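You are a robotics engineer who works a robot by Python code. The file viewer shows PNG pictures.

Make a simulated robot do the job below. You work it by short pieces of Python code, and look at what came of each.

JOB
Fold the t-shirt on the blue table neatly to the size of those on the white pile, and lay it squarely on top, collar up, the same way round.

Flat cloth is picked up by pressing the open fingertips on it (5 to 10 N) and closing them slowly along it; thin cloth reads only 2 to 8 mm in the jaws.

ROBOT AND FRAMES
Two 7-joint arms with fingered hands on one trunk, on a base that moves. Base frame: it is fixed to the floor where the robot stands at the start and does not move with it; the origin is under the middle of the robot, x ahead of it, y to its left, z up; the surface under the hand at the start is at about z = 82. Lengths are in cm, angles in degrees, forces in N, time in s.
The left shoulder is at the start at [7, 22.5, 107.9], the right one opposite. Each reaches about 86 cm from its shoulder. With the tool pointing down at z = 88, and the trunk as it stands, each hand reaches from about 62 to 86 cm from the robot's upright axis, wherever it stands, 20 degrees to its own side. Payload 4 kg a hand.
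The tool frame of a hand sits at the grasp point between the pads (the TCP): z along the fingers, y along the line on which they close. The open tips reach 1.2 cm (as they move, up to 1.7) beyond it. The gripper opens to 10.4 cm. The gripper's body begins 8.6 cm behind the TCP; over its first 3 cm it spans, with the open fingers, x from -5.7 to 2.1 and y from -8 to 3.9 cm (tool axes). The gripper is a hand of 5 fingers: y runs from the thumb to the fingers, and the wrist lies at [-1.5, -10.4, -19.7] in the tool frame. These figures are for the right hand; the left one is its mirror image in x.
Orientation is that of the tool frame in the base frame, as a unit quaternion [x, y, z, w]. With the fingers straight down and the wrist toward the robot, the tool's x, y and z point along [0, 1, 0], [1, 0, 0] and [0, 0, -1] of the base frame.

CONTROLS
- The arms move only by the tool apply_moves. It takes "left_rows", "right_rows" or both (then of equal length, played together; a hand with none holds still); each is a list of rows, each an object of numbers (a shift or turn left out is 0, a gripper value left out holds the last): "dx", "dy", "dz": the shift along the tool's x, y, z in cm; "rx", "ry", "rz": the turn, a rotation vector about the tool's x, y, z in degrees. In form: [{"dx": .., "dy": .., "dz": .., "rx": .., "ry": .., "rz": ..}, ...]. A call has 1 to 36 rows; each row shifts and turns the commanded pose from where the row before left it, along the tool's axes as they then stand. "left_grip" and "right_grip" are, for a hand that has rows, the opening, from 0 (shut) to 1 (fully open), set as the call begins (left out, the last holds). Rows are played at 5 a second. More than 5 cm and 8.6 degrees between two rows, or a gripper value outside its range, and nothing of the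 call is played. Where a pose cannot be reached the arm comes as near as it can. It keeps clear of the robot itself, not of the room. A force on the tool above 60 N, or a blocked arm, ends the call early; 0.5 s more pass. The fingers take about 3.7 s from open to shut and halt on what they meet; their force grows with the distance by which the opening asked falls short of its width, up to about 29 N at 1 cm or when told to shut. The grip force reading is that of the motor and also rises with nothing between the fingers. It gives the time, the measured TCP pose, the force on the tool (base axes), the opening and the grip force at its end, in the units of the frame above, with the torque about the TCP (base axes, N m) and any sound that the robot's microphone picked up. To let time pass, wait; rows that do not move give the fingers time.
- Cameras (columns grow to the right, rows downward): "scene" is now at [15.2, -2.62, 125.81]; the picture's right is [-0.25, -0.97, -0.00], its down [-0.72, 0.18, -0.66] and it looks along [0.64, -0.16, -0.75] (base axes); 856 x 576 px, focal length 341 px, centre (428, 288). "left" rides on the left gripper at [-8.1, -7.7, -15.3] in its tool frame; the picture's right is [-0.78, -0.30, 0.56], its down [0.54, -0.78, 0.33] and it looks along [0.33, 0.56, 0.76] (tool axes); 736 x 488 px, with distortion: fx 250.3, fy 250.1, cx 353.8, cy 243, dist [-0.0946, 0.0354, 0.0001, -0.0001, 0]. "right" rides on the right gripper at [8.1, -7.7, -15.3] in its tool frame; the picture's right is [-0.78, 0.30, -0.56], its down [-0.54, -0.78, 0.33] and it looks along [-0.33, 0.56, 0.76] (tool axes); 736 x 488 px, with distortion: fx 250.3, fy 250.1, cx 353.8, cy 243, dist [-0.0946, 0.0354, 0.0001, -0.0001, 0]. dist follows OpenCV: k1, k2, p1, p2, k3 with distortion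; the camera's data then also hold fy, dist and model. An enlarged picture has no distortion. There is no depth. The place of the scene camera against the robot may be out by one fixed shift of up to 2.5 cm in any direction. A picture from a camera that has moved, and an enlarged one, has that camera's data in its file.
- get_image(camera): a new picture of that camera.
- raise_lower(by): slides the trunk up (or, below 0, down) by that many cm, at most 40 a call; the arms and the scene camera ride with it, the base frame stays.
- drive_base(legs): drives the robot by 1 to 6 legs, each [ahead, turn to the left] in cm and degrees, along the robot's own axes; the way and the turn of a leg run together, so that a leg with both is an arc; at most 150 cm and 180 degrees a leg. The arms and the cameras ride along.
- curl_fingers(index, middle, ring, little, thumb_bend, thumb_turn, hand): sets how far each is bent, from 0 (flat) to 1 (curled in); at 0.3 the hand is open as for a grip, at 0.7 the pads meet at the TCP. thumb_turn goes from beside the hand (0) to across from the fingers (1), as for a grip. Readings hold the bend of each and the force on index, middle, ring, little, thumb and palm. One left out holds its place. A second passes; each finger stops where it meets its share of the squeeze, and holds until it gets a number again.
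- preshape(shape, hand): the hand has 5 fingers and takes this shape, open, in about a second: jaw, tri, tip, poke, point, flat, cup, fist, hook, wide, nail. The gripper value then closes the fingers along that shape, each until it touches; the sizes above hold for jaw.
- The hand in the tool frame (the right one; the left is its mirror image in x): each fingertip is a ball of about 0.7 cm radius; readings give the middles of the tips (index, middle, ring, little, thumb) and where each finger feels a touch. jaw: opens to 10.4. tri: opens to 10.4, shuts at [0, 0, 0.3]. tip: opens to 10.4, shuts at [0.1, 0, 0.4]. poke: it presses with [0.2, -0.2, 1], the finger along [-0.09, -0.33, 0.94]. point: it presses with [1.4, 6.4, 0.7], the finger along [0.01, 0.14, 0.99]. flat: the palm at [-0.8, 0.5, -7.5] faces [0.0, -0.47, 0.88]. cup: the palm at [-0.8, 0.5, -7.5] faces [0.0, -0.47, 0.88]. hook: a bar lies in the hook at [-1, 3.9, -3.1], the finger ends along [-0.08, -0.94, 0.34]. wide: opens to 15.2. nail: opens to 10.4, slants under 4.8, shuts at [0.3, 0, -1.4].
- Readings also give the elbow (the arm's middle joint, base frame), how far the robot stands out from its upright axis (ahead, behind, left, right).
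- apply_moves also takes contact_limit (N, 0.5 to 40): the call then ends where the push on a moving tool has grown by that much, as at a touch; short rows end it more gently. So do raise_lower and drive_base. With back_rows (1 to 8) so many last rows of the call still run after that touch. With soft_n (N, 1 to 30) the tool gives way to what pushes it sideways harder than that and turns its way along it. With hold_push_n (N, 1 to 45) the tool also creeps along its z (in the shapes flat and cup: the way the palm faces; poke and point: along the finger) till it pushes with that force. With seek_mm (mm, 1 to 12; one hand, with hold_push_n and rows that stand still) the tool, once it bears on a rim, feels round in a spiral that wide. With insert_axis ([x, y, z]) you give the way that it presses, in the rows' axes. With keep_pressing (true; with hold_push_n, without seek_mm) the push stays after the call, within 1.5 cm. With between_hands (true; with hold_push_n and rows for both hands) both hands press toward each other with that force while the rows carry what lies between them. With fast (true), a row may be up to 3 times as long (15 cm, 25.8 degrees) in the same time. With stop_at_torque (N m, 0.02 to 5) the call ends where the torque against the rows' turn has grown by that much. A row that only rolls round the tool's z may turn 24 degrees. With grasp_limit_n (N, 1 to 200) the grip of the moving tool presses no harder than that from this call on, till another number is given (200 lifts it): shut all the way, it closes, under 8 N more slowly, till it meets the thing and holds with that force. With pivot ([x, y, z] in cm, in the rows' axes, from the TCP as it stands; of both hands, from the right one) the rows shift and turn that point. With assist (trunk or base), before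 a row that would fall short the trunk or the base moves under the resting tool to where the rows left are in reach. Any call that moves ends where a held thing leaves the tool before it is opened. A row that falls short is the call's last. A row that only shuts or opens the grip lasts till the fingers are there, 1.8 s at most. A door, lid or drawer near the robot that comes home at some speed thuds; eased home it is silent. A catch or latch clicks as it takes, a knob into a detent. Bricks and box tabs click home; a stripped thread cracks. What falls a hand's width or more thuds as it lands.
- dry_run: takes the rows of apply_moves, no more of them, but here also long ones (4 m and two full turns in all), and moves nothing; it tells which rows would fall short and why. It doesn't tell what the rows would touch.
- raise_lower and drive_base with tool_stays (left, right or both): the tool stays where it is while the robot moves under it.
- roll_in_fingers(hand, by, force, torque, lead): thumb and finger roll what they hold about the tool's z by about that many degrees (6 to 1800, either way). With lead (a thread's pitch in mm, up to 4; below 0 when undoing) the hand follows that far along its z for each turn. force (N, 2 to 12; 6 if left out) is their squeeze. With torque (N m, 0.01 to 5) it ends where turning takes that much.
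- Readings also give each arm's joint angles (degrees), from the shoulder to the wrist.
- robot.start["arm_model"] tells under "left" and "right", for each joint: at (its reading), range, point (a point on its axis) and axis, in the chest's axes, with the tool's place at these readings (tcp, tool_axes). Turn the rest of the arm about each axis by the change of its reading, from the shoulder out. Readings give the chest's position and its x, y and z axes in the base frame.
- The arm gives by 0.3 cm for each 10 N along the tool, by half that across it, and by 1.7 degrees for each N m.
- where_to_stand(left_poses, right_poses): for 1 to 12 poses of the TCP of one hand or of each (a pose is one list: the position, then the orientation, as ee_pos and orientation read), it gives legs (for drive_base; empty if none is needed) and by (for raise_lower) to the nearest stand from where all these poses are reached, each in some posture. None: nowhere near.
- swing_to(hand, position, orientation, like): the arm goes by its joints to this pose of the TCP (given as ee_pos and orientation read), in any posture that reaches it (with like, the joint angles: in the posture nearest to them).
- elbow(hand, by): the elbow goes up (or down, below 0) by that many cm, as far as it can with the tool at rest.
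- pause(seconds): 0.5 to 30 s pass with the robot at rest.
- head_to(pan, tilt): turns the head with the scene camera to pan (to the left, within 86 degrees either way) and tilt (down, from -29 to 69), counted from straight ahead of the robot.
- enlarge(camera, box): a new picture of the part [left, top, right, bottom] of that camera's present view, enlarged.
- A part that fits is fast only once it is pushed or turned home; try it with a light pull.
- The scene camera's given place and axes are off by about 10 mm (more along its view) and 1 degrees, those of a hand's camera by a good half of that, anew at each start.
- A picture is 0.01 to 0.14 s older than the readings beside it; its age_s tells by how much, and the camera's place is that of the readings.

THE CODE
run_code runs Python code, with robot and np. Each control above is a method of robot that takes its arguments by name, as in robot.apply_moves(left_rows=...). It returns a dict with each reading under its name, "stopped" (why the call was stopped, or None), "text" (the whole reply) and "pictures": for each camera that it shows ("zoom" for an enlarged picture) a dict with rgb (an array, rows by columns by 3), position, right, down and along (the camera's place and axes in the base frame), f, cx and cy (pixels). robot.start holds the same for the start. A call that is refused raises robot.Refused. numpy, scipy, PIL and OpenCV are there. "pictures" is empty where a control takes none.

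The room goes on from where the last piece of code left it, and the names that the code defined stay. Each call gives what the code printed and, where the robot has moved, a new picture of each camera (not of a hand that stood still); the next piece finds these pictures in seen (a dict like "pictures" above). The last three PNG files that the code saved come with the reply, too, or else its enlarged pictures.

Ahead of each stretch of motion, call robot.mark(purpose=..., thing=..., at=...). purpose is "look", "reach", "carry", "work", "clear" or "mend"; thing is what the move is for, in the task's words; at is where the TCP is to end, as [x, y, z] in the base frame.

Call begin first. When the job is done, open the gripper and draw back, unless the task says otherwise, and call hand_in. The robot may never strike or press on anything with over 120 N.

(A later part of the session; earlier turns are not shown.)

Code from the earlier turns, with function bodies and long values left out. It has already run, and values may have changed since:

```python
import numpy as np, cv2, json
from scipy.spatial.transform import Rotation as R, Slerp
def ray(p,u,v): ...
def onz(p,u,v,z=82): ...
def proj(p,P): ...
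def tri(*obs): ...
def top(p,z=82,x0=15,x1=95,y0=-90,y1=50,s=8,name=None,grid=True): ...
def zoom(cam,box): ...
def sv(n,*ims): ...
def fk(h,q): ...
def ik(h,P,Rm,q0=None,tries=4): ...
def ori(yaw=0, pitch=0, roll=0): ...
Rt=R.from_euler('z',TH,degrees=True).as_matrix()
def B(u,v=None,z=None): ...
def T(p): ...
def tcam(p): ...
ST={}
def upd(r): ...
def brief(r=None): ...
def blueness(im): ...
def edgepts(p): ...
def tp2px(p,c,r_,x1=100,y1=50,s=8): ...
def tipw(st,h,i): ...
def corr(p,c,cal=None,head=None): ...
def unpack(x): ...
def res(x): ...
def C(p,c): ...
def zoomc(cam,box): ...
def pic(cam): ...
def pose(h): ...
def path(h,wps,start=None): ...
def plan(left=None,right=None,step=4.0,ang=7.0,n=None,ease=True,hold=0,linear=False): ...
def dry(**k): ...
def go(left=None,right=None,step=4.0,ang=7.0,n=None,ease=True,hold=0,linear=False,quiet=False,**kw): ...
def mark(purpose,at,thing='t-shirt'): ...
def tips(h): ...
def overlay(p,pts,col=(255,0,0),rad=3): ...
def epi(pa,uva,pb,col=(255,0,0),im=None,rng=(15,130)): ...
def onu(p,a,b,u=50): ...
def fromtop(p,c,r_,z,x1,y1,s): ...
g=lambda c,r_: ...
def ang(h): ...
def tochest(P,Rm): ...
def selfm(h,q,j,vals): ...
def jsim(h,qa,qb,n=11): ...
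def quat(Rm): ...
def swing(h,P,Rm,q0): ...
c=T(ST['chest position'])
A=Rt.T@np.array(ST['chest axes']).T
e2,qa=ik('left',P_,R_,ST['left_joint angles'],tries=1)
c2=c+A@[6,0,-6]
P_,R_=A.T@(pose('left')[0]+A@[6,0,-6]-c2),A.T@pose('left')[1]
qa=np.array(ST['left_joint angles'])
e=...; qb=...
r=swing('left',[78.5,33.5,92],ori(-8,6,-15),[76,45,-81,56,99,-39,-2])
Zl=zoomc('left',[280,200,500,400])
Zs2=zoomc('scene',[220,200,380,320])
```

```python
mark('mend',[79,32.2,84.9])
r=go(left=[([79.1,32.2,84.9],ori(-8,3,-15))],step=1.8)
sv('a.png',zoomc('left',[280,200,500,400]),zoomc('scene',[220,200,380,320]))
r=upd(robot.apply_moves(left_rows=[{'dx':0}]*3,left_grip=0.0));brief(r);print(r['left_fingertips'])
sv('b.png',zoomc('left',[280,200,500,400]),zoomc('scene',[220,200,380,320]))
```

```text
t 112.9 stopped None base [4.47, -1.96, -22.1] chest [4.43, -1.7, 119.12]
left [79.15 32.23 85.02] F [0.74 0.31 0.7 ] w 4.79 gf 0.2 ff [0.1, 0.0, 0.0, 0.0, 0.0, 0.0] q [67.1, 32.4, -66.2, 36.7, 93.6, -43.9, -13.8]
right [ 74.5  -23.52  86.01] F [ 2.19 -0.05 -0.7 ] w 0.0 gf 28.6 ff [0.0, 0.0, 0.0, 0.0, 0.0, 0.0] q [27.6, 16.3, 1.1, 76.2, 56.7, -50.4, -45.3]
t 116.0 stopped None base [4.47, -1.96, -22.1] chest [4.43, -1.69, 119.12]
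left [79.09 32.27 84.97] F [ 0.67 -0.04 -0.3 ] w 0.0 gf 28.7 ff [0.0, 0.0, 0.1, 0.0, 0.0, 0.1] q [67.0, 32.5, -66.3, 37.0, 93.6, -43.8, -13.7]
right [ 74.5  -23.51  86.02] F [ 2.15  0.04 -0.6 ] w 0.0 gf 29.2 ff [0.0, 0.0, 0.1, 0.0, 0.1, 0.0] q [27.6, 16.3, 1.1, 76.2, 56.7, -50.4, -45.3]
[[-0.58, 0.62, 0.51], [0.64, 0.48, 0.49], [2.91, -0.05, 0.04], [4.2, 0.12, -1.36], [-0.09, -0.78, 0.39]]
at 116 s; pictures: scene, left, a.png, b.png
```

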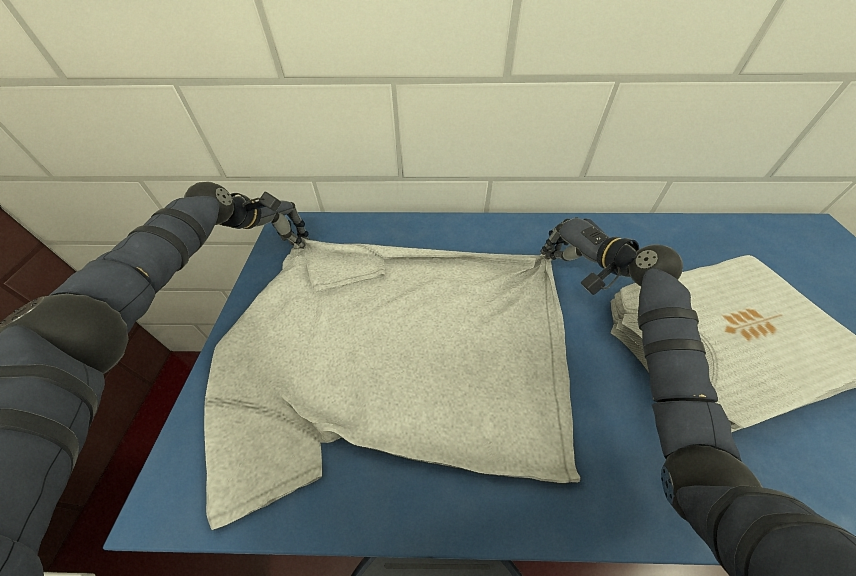

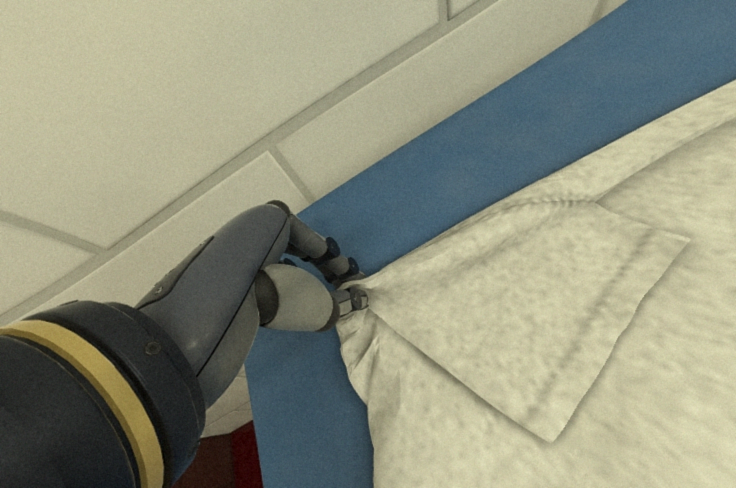

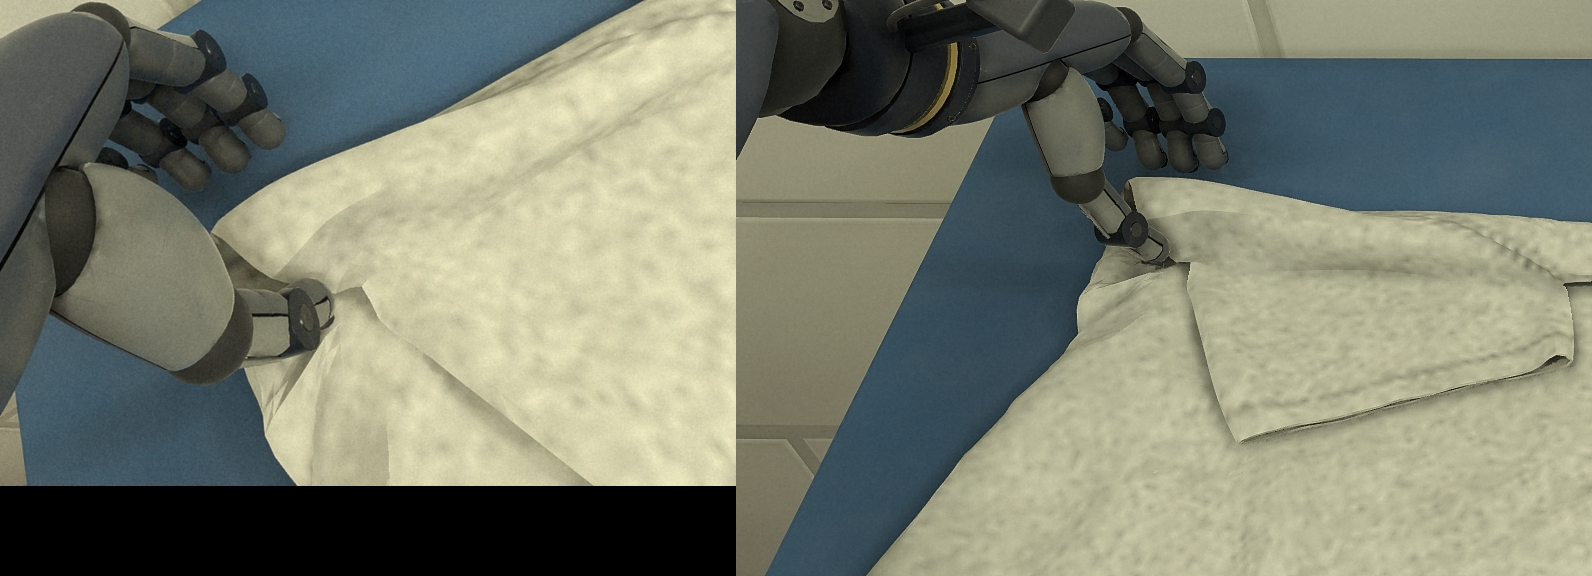

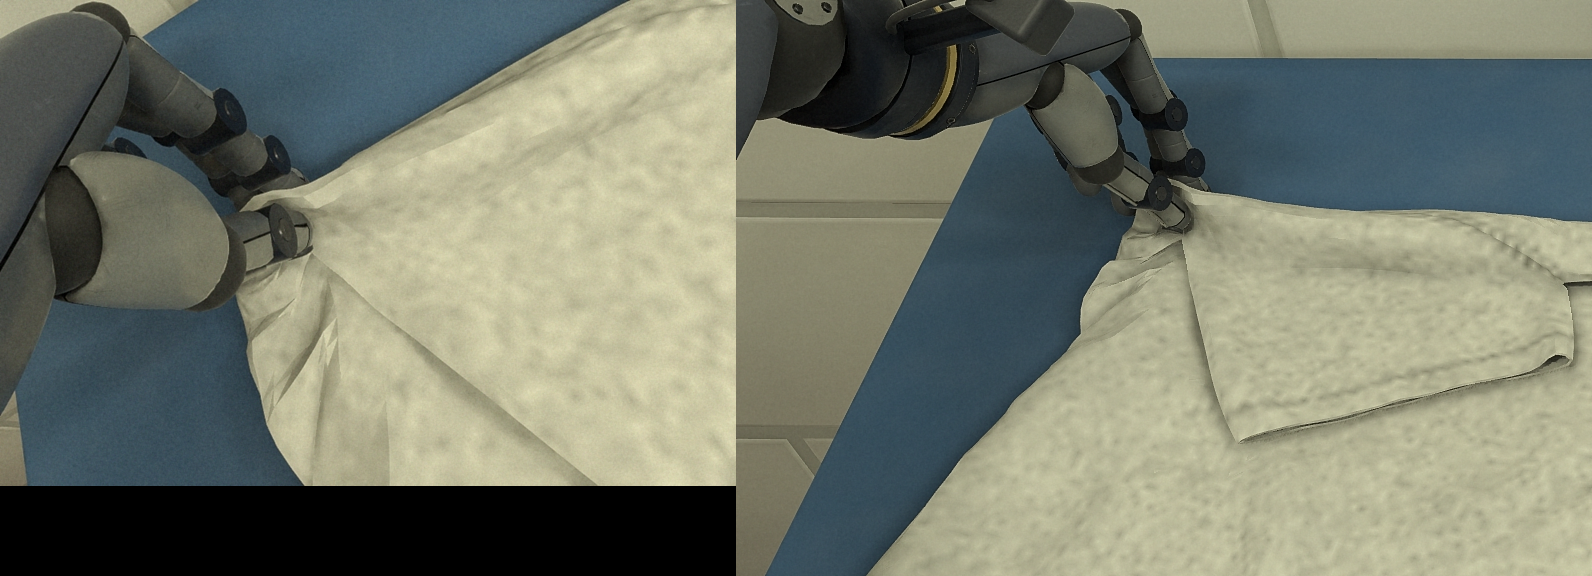

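```python
mark('work',[78.5,32.3,100])
L=[([78.5,32.3,100],ori(-8,15,-15))];Rr=[([73,-23.3,98],ori(30,30,0))]
d=dry(left=L,right=Rr,step=2)
r=go(left=L,right=Rr,step=2)
sv('a.png',zoomc('scene',[180,130,400,400]),zoomc('left',[280,230,560,488]))
```

```text
10 rows: every row is in reach
left fingertips at the last pose, as now bent (base frame): [[85.1, -1.7, 99.8], [85.7, -0.5, 99.4], [86.5, 1.5, 99.3], [87.2, 3.0, 100.2], [84.2, -0.5, 99.4]]
right fingertips at the last pose, as now bent (base frame): [[58.8, -49.0, 97.7], [58.8, -50.8, 97.6], [58.6, -52.5, 97.8], [58.3, -54.0, 99.2], [57.9, -49.8, 97.4]]
t 118.4 stopped None base [4.47, -1.96, -22.1] chest [4.43, -1.67, 119.08]
left [78.55 32.24 99.96] F [ 0.93 -0.15 -0.8 ] w 0.0 gf 28.7 ff [0.0, 0.1, 0.1, 0.0, 0.0, 0.1] q [73.5, 47.5, -66.6, 64.4, 86.5, -42.2, 4.2]
right [ 73.01 -23.26  97.97] F [ 1.27 -0.44 -1.2 ] w 0.0 gf 29.0 ff [0.0, 0.1, 0.0, 0.0, 0.0, 0.1] q [32.8, 20.0, 0.7, 90.9, 50.5, -63.4, -27.5]
at 119 s; pictures: scene, right, left, a.png
```

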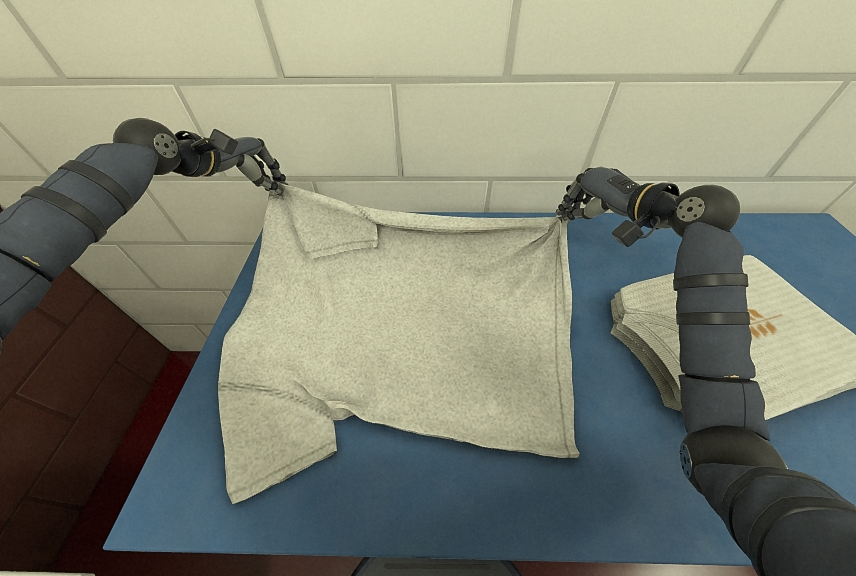

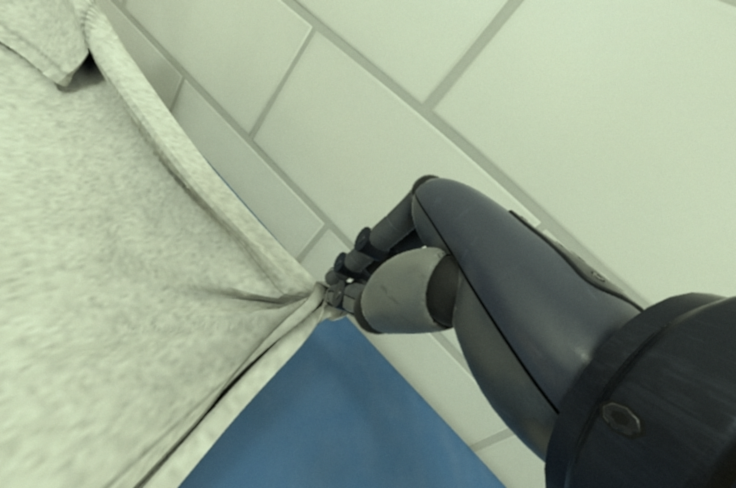

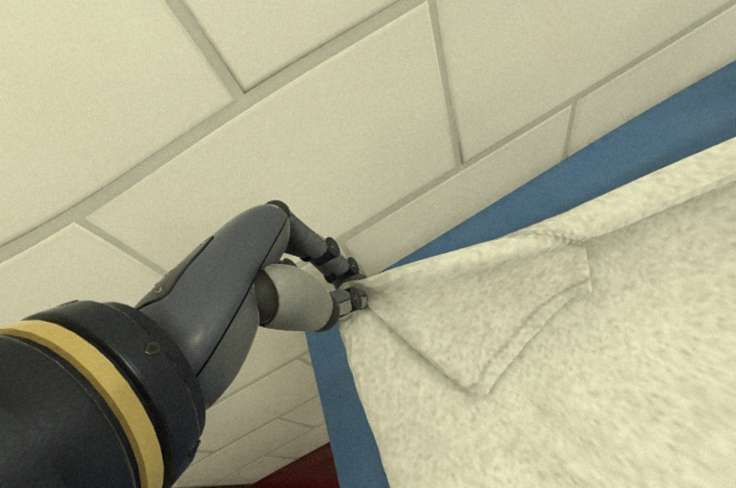

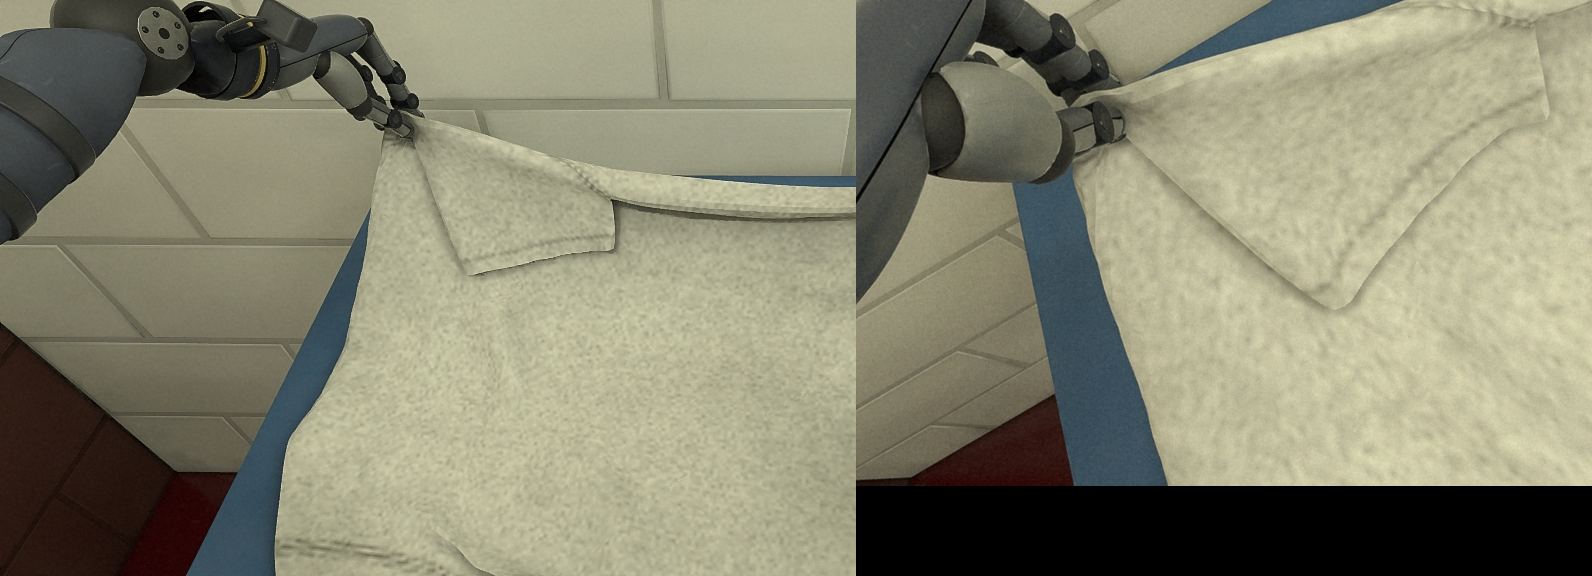

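```python
mark('work',[60,33,118])
L=[([71,33,109],ori(-8,22,-15)),([60,33.5,118],ori(-8,28,-15))];Rr=[([66,-22.8,106],ori(32,30,0)),([55,-22.3,114],ori(35,30,0))]
d=dry(left=L,right=Rr,step=2.5)
r=go(left=L,right=Rr,step=2.5)
sv('a.png',zoomc('scene',[90,60,400,460]),zoomc('left',[280,230,560,488]))
```

```text
13 rows: every row is in reach
left fingertips at the last pose, as now bent (base frame): [[68.5, 6.7, 118.0], [69.2, 7.8, 117.6], [70.0, 9.8, 117.3], [70.6, 11.4, 118.2], [67.7, 7.8, 117.3]]
right fingertips at the last pose, as now bent (base frame): [[42.5, -41.1, 113.8], [42.6, -42.9, 113.6], [42.6, -44.6, 113.9], [42.5, -46.1, 115.2], [41.7, -42.0, 113.5]]
t 122.0 stopped None base [4.47, -1.96, -22.1] chest [4.42, -1.69, 119.09]
left [ 59.92  33.5  117.91] F [ 1.99 -1.12 -1.9 ] w 0.0 gf 29.3 ff [0.0, 0.0, 0.0, 0.0, 0.0, 0.0] q [78.9, 83.2, -58.3, 113.0, 85.3, -44.0, 26.2]
right [ 55.04 -22.37 113.98] F [ 2.22  0.39 -1.7 ] w 0.0 gf 29.5 ff [0.1, 0.0, 0.0, 0.0, 0.1, 0.0] q [34.9, 29.6, 11.5, 128.2, 62.7, -93.9, -0.9]
at 123 s; pictures: scene, right, left, a.png
```

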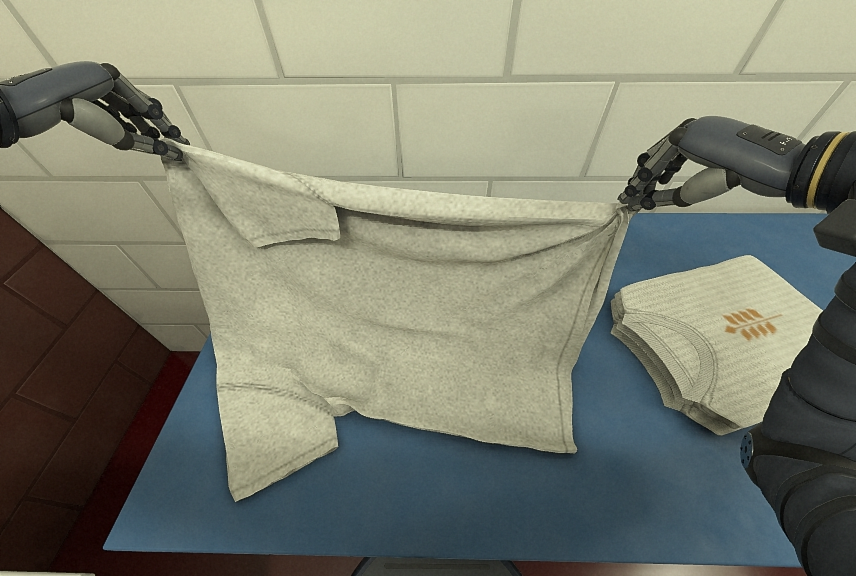

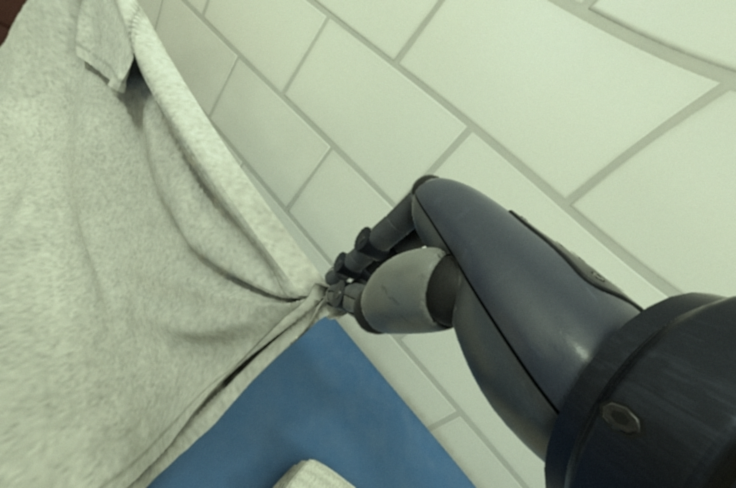

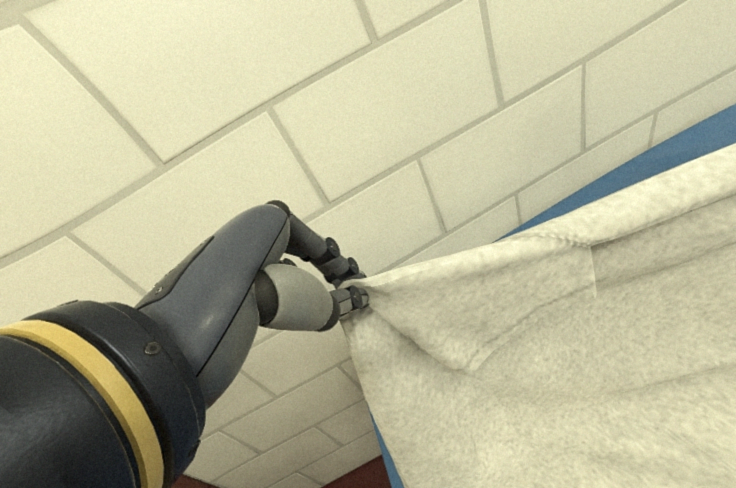

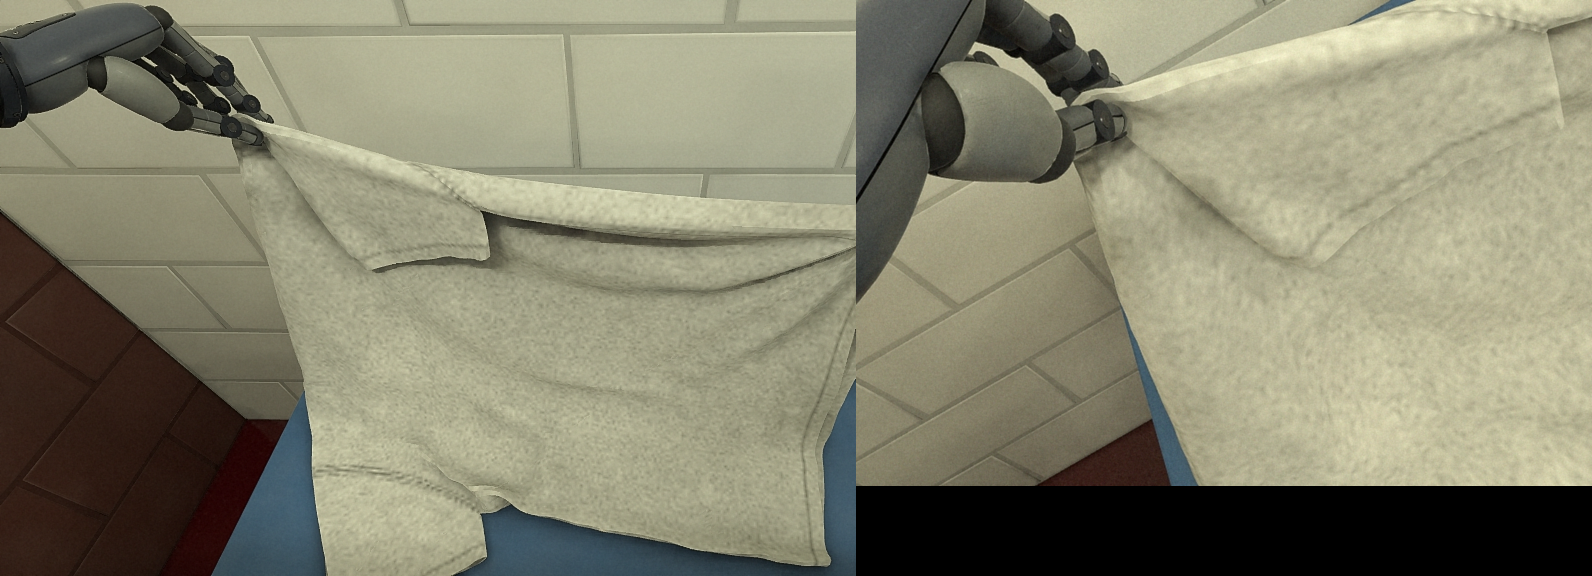

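```python
print(T(ST['left_elbow']))
mark('mend',[54,28,114])
r=upd(robot.elbow(hand='left',by=-14));brief(r);print(T(ST['left_elbow']))
L=[([56,31,117],ori(-10,28,-15)),([54,27,114],ori(-15,28,-15))];Rr=[([55,-19,135],ori(35,45,0)),([54,-9,155],ori(35,65,0))]
d=dry(left=L,right=Rr,step=3)
```

```text
[ 16.86  55.36 119.  ]
t 125.4 stopped None base [4.47, -1.96, -22.1] chest [4.46, -1.74, 119.08]
left [ 60.05  33.52 117.91] F [ 2.4  -0.29 -1.5 ] w 0.0 gf 28.6 ff [0.0, 0.1, 0.1, 0.0, 0.1, 0.0] q [39.1, 53.5, 3.6, 112.8, 69.0, -76.3, 17.6]
right [ 55.08 -22.39 113.95] F [ 1.7   1.37 -1.  ] w 0.0 gf 28.8 ff [0.0, 0.0, 0.1, 0.1, 0.1, 0.1] q [34.9, 29.8, 11.5, 128.3, 62.8, -93.8, -0.8]
[ 25.08  49.49 105.2 ]
17 rows: every row is in reach
left fingertips at the last pose, as now bent (base frame): [[60.4, 3.0, 114.1], [61.1, 4.0, 113.7], [62.1, 5.9, 113.4], [62.9, 7.5, 114.3], [59.7, 4.0, 113.4]]
right fingertips at the last pose, as now bent (base frame): [[46.7, -28.3, 155.2], [47.0, -30.1, 154.9], [46.9, -31.7, 154.9], [46.1, -33.4, 155.8], [46.3, -29.1, 154.4]]
at 126 s; pictures: scene
```

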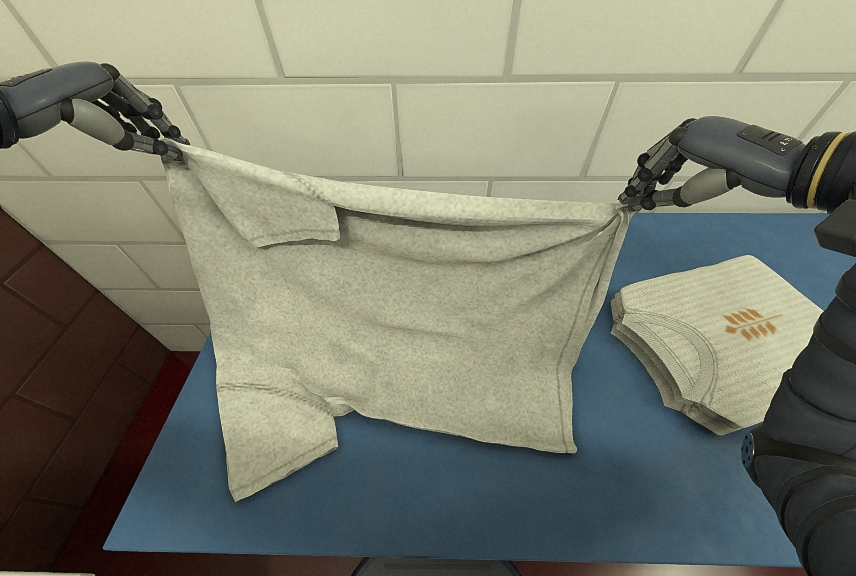

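```python
L=[([57,33,121],ori(-10,28,-15)),([55,30,121],ori(-15,30,-15))];Rr=[([55,-18,138],ori(35,47,0)),([54,-8,160],ori(35,68,0))]
d=dry(left=L,right=Rr,step=3.5)
if d['text'].startswith('every'):
    mark('mend',[54,-8,160])
    r=go(left=L,right=Rr,step=3.5)
    sv('a.png',zoomc('scene',[140,60,560,460]))
```

```text
16 rows: every row is in reach
left fingertips at the last pose, as now bent (base frame): [[62.4, 5.3, 121.1], [63.1, 6.4, 120.7], [64.2, 8.3, 120.4], [65.0, 9.9, 121.2], [61.7, 6.4, 120.4]]
right fingertips at the last pose, as now bent (base frame): [[47.1, -27.3, 160.2], [47.4, -29.1, 159.9], [47.3, -30.8, 159.9], [46.5, -32.5, 160.7], [46.7, -28.1, 159.4]]
t 130.0 stopped None base [4.47, -1.96, -22.1] chest [4.41, -1.7, 119.06]
left [ 54.94  29.98 120.97] F [ 1.6  -0.19 -1.3 ] w 0.0 gf 28.8 ff [0.0, 0.0, 0.1, 0.0, 0.0, 0.0] q [39.5, 55.1, 7.9, 120.4, 76.8, -79.7, 20.3]
right [ 53.91  -7.85 160.04] F [ 1.73 -1.01 -3.1 ] w 0.0 gf 29.0 ff [0.0, 0.0, 0.0, 0.0, 0.1, 0.1] q [103.0, 12.5, -12.5, 95.5, 44.1, -81.0, 20.2]
at 131 s; pictures: scene, right, left, a.png
```

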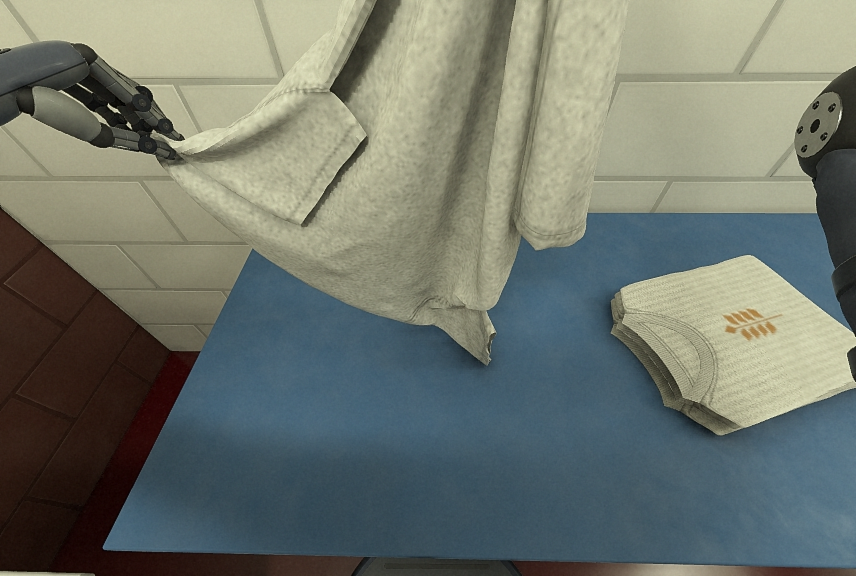

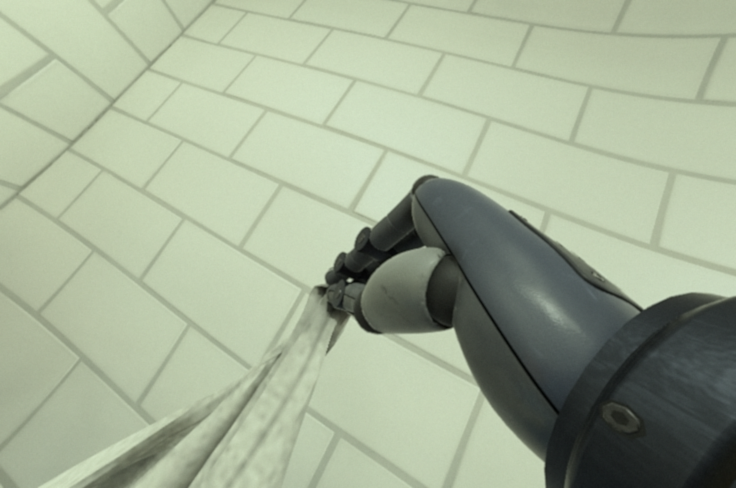

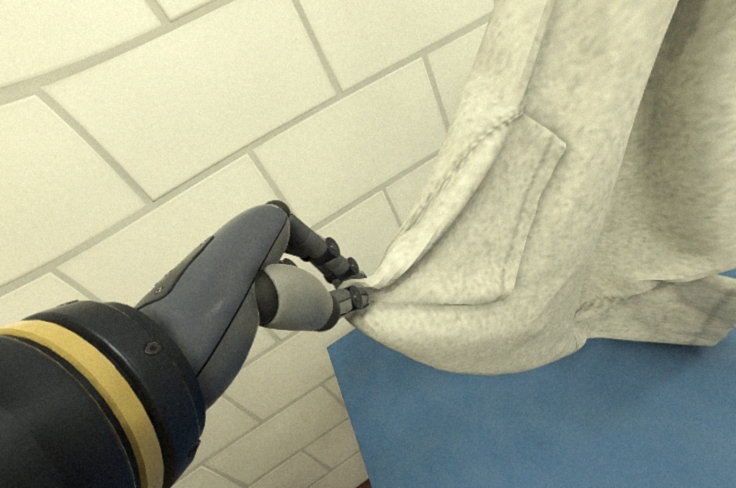

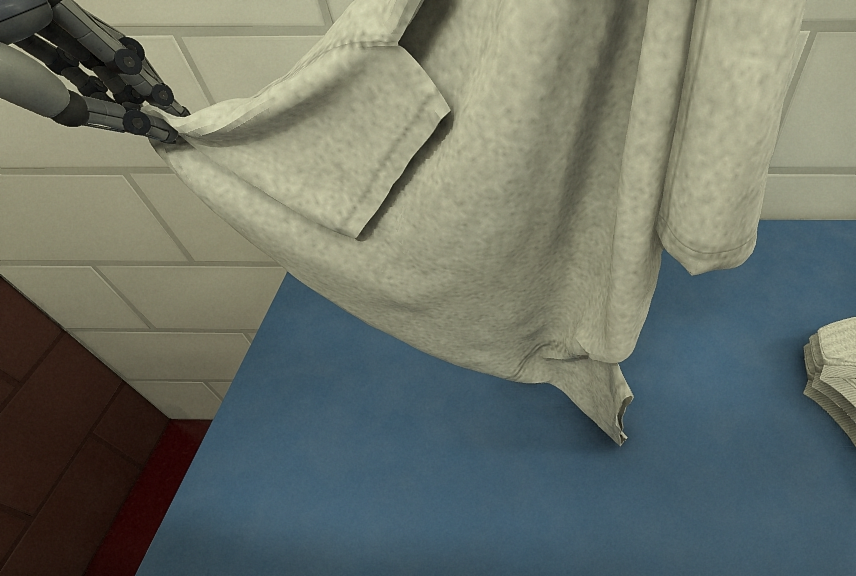

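```python
L=[([54,13,111],ori(0,20,-35))]
d=dry(left=L,step=4)
if d['text'].startswith('every'):
    mark('mend',[54,13,111])
    r=go(left=L,step=4)
    sv('a.png',zoomc('scene',[240,130,620,430]),zoomc('left',[300,230,680,488]))
```

```text
7 rows: every row is in reach
left fingertips at the last pose, as now bent (base frame): [[55.1, -9.9, 111.3], [55.5, -8.9, 110.5], [56.2, -7.0, 109.6], [56.9, -5.3, 109.9], [54.1, -9.1, 110.7]]
t 133.9 stopped None base [4.47, -1.96, -22.1] chest [4.43, -1.69, 119.18]
left [ 53.95  13.01 111.1 ] F [ 2.39 -0.52 -0.2 ] w 0.0 gf 29.0 ff [0.0, 0.2, 0.0, 0.0, 0.0, 0.0] q [33.9, 36.8, -13.3, 136.1, 47.0, -79.9, 55.7]
right [ 53.92  -7.83 160.03] F [ 2.46 -1.46 -2.7 ] w 0.0 gf 28.9 ff [0.0, 0.1, 0.1, 0.0, 0.0, 0.0] q [102.7, 12.5, -12.5, 95.9, 44.1, -81.0, 20.2]
at 135 s; pictures: scene, left, a.png
```

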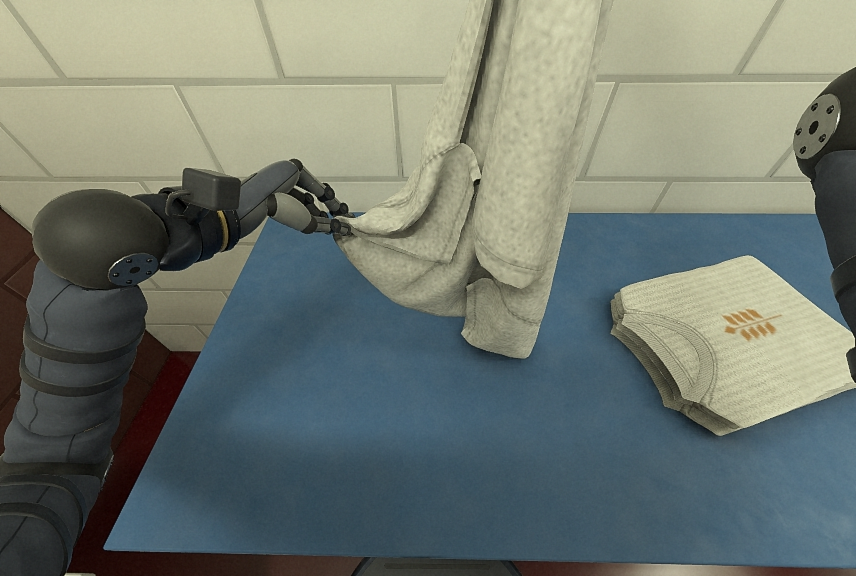

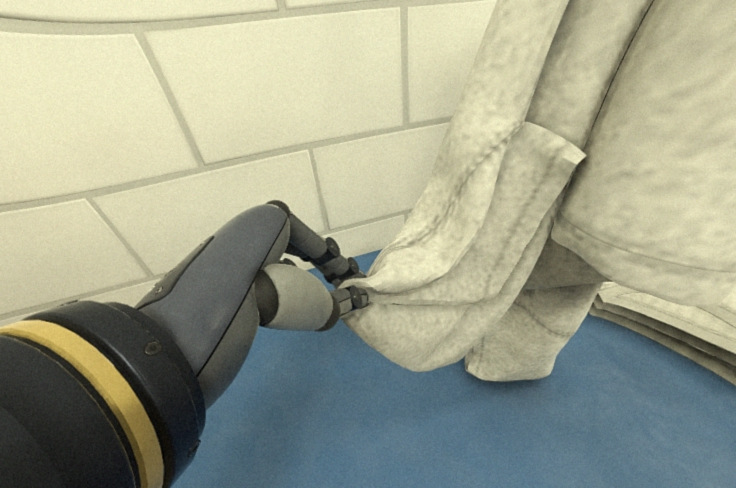

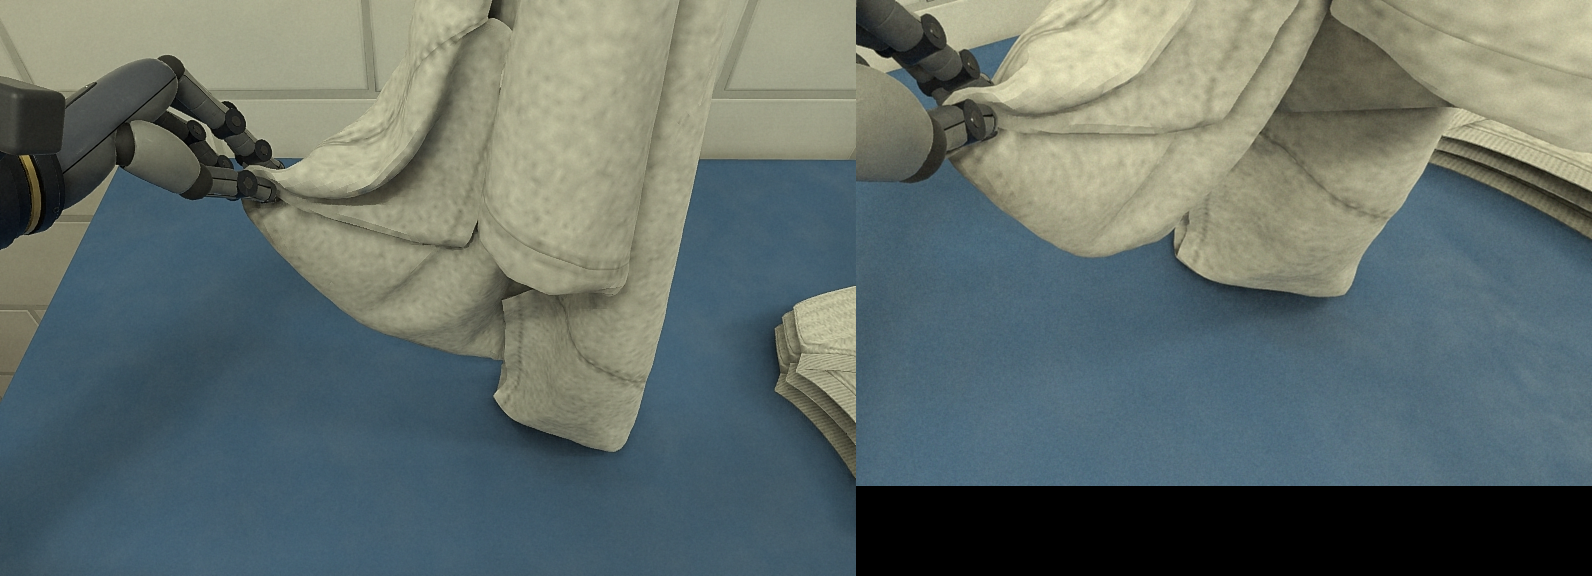

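```python
Zs=zoomc('scene',[440,160,600,310]);Zl=zoomc('left',[500,100,736,340])
sv('a.png',Zs,Zl);sv('b.png',zoomc('scene',[420,0,640,200]),zoomc('left',[480,0,736,230]))
```

```text
at 138 s; pictures: a.png, b.png
```

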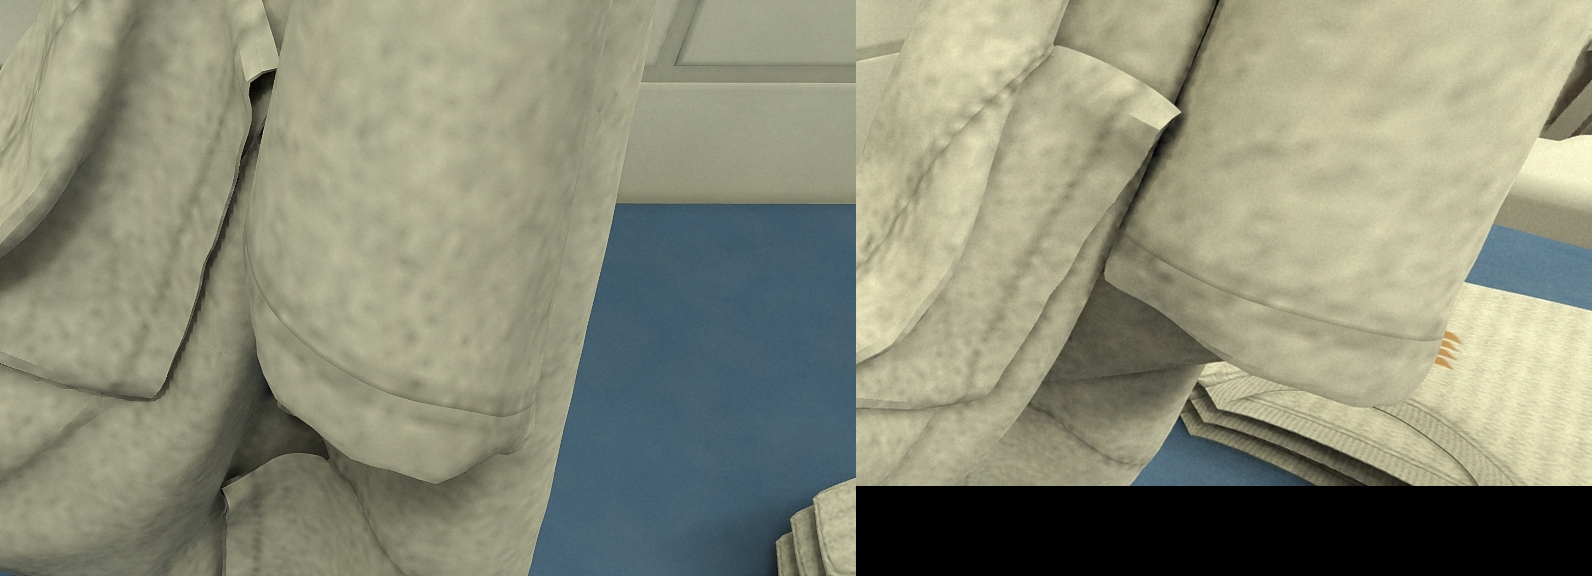

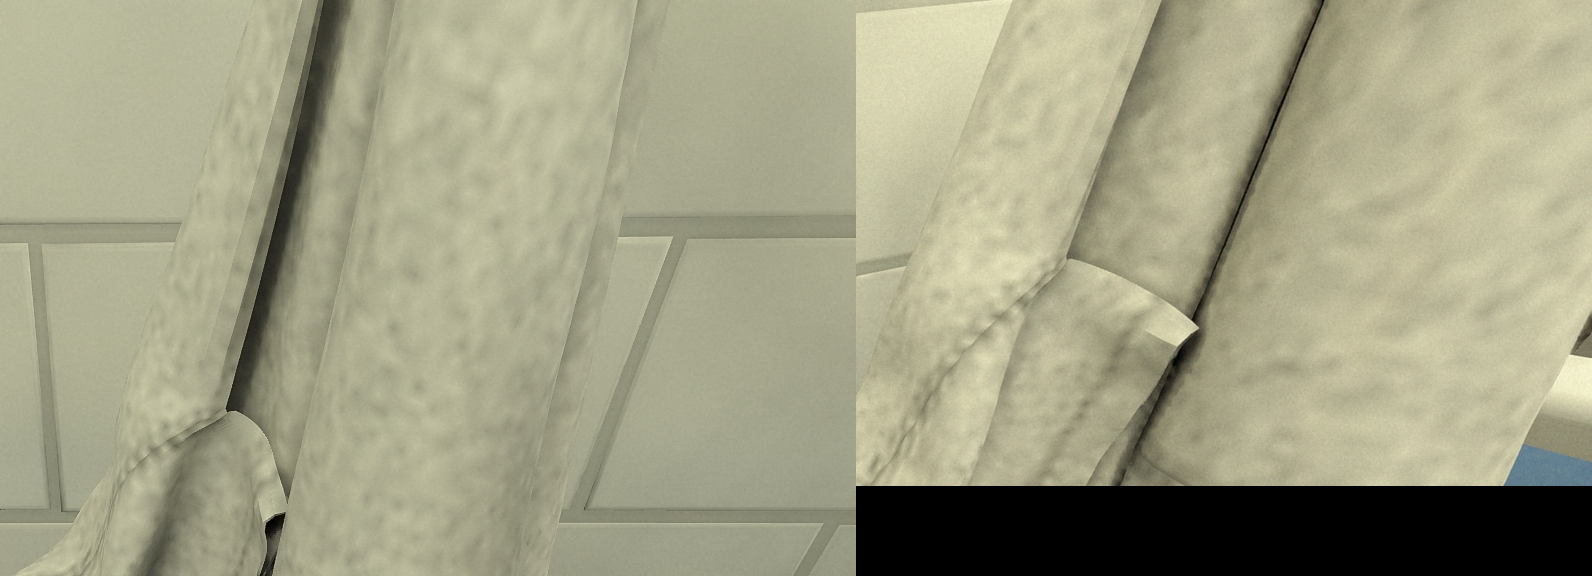

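```python
L=[([52,34,122],ori(-8,32,-25)),([48,48,145],ori(-10,55,-15))];Rr=[([52,-8,156],ori(35,66,0)),([48,-7.5,145],ori(40,58,0))]
d=dry(left=L,right=Rr,step=3.5)
if d['text'].startswith('every'):
    mark('mend',[27,48,145])
    r=go(left=L,right=Rr,step=3.5)
    if not r['stopped']:
        r=upd(robot.drive_base(legs=[[-22,0]]));brief(r)
```

```text
17 rows: every row is in reach
left fingertips at the last pose, as now bent (base frame): [[63.1, 24.7, 145.3], [63.9, 25.7, 144.9], [64.9, 27.7, 144.5], [65.2, 29.4, 145.1], [62.7, 25.5, 144.2]]
right fingertips at the last pose, as now bent (base frame): [[41.8, -24.7, 145.1], [42.2, -26.5, 144.8], [42.2, -28.1, 144.8], [41.7, -29.8, 145.8], [41.3, -25.6, 144.3]]
t 141.9 stopped None base [4.47, -1.96, -22.1] chest [4.43, -1.68, 119.14]
left [ 48.    48.18 144.93] F [ 2.53 -3.17 -2.2 ] w 0.0 gf 28.6 ff [0.0, 0.0, 0.0, 0.0, 0.1, 0.0] q [63.4, 77.8, 8.4, 89.7, 102.5, -71.0, -0.6]
right [ 48.03  -7.5  144.96] F [ 1.58  0.12 -1.  ] w 0.0 gf 29.2 ff [0.1, 0.1, 0.0, 0.0, 0.1, 0.0] q [86.3, 17.3, -8.9, 123.3, 53.5, -94.3, 29.8]
t 144.4 stopped None base [-15.9, 6.62, -22.2] chest [-15.94, 6.65, 119.14]
left [ 26.09  47.91 144.87] F [ 1.66 -2.66 -1.8 ] w 0.0 gf 29.2 ff [0.1, 0.1, 0.1, 0.0, 0.0, 0.0] q [63.1, 77.7, 8.7, 89.8, 102.4, -70.9, -0.5]
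right [ 26.04  -7.75 144.96] F [ 1.01  0.43 -2.4 ] w 0.0 gf 29.0 ff [0.0, 0.0, 0.0, 0.0, 0.0, 0.1] q [86.5, 17.4, -9.2, 123.5, 53.0, -94.4, 30.0]
at 145 s; pictures: scene, right, left
```

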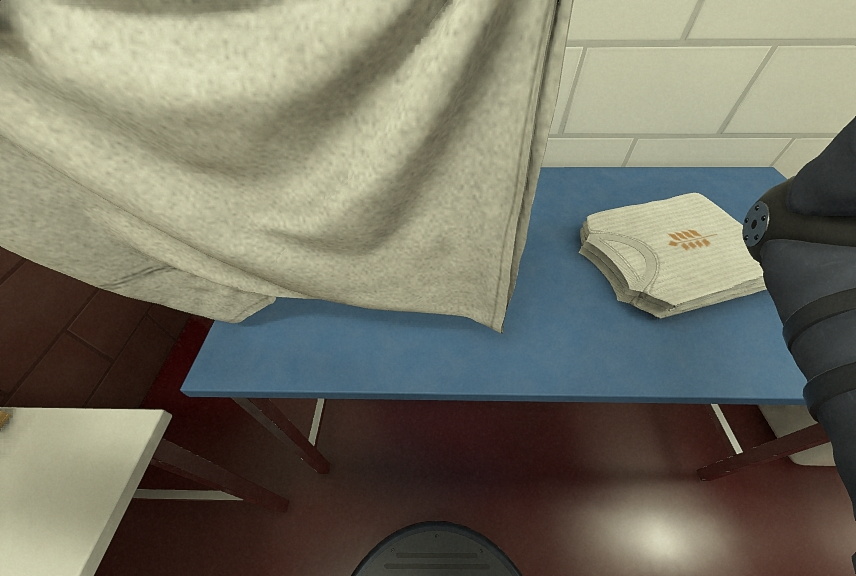

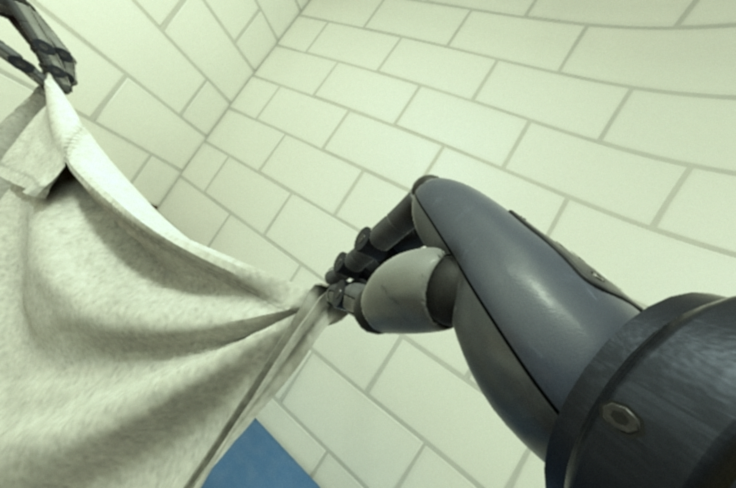

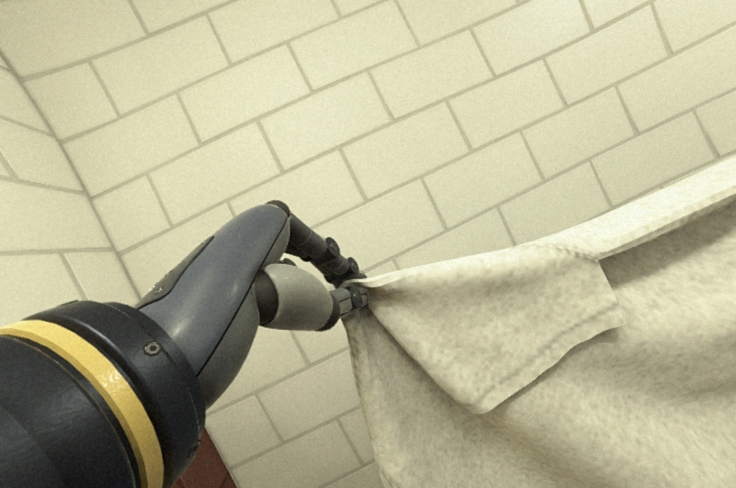

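```python
mark('mend',[22,49,143])
r=go(left=[([22,49,143],ori(-15,55,-15))],right=[([22,-9.5,143],ori(45,58,0))],step=1.5)
upd(robot.head_to(pan=25,tilt=38));None
```

```text
t 146.6 stopped None base [-15.9, 6.62, -22.2] chest [-16.01, 6.67, 119.13]
left [ 21.9   48.92 143.01] F [ 3.1  -1.95 -1.7 ] w 0.0 gf 29.0 ff [0.0, 0.1, 0.1, 0.0, 0.0, 0.0] q [53.1, 72.8, 28.1, 89.8, 104.0, -82.0, -3.2]
right [ 21.91  -9.52 143.01] F [ 2.64 -0.08 -1.4 ] w 0.0 gf 28.8 ff [0.0, 0.0, 0.0, 0.0, 0.1, 0.1] q [83.8, 19.2, -2.1, 129.2, 62.6, -97.1, 31.7]
at 148 s; pictures: scene, right, left
```

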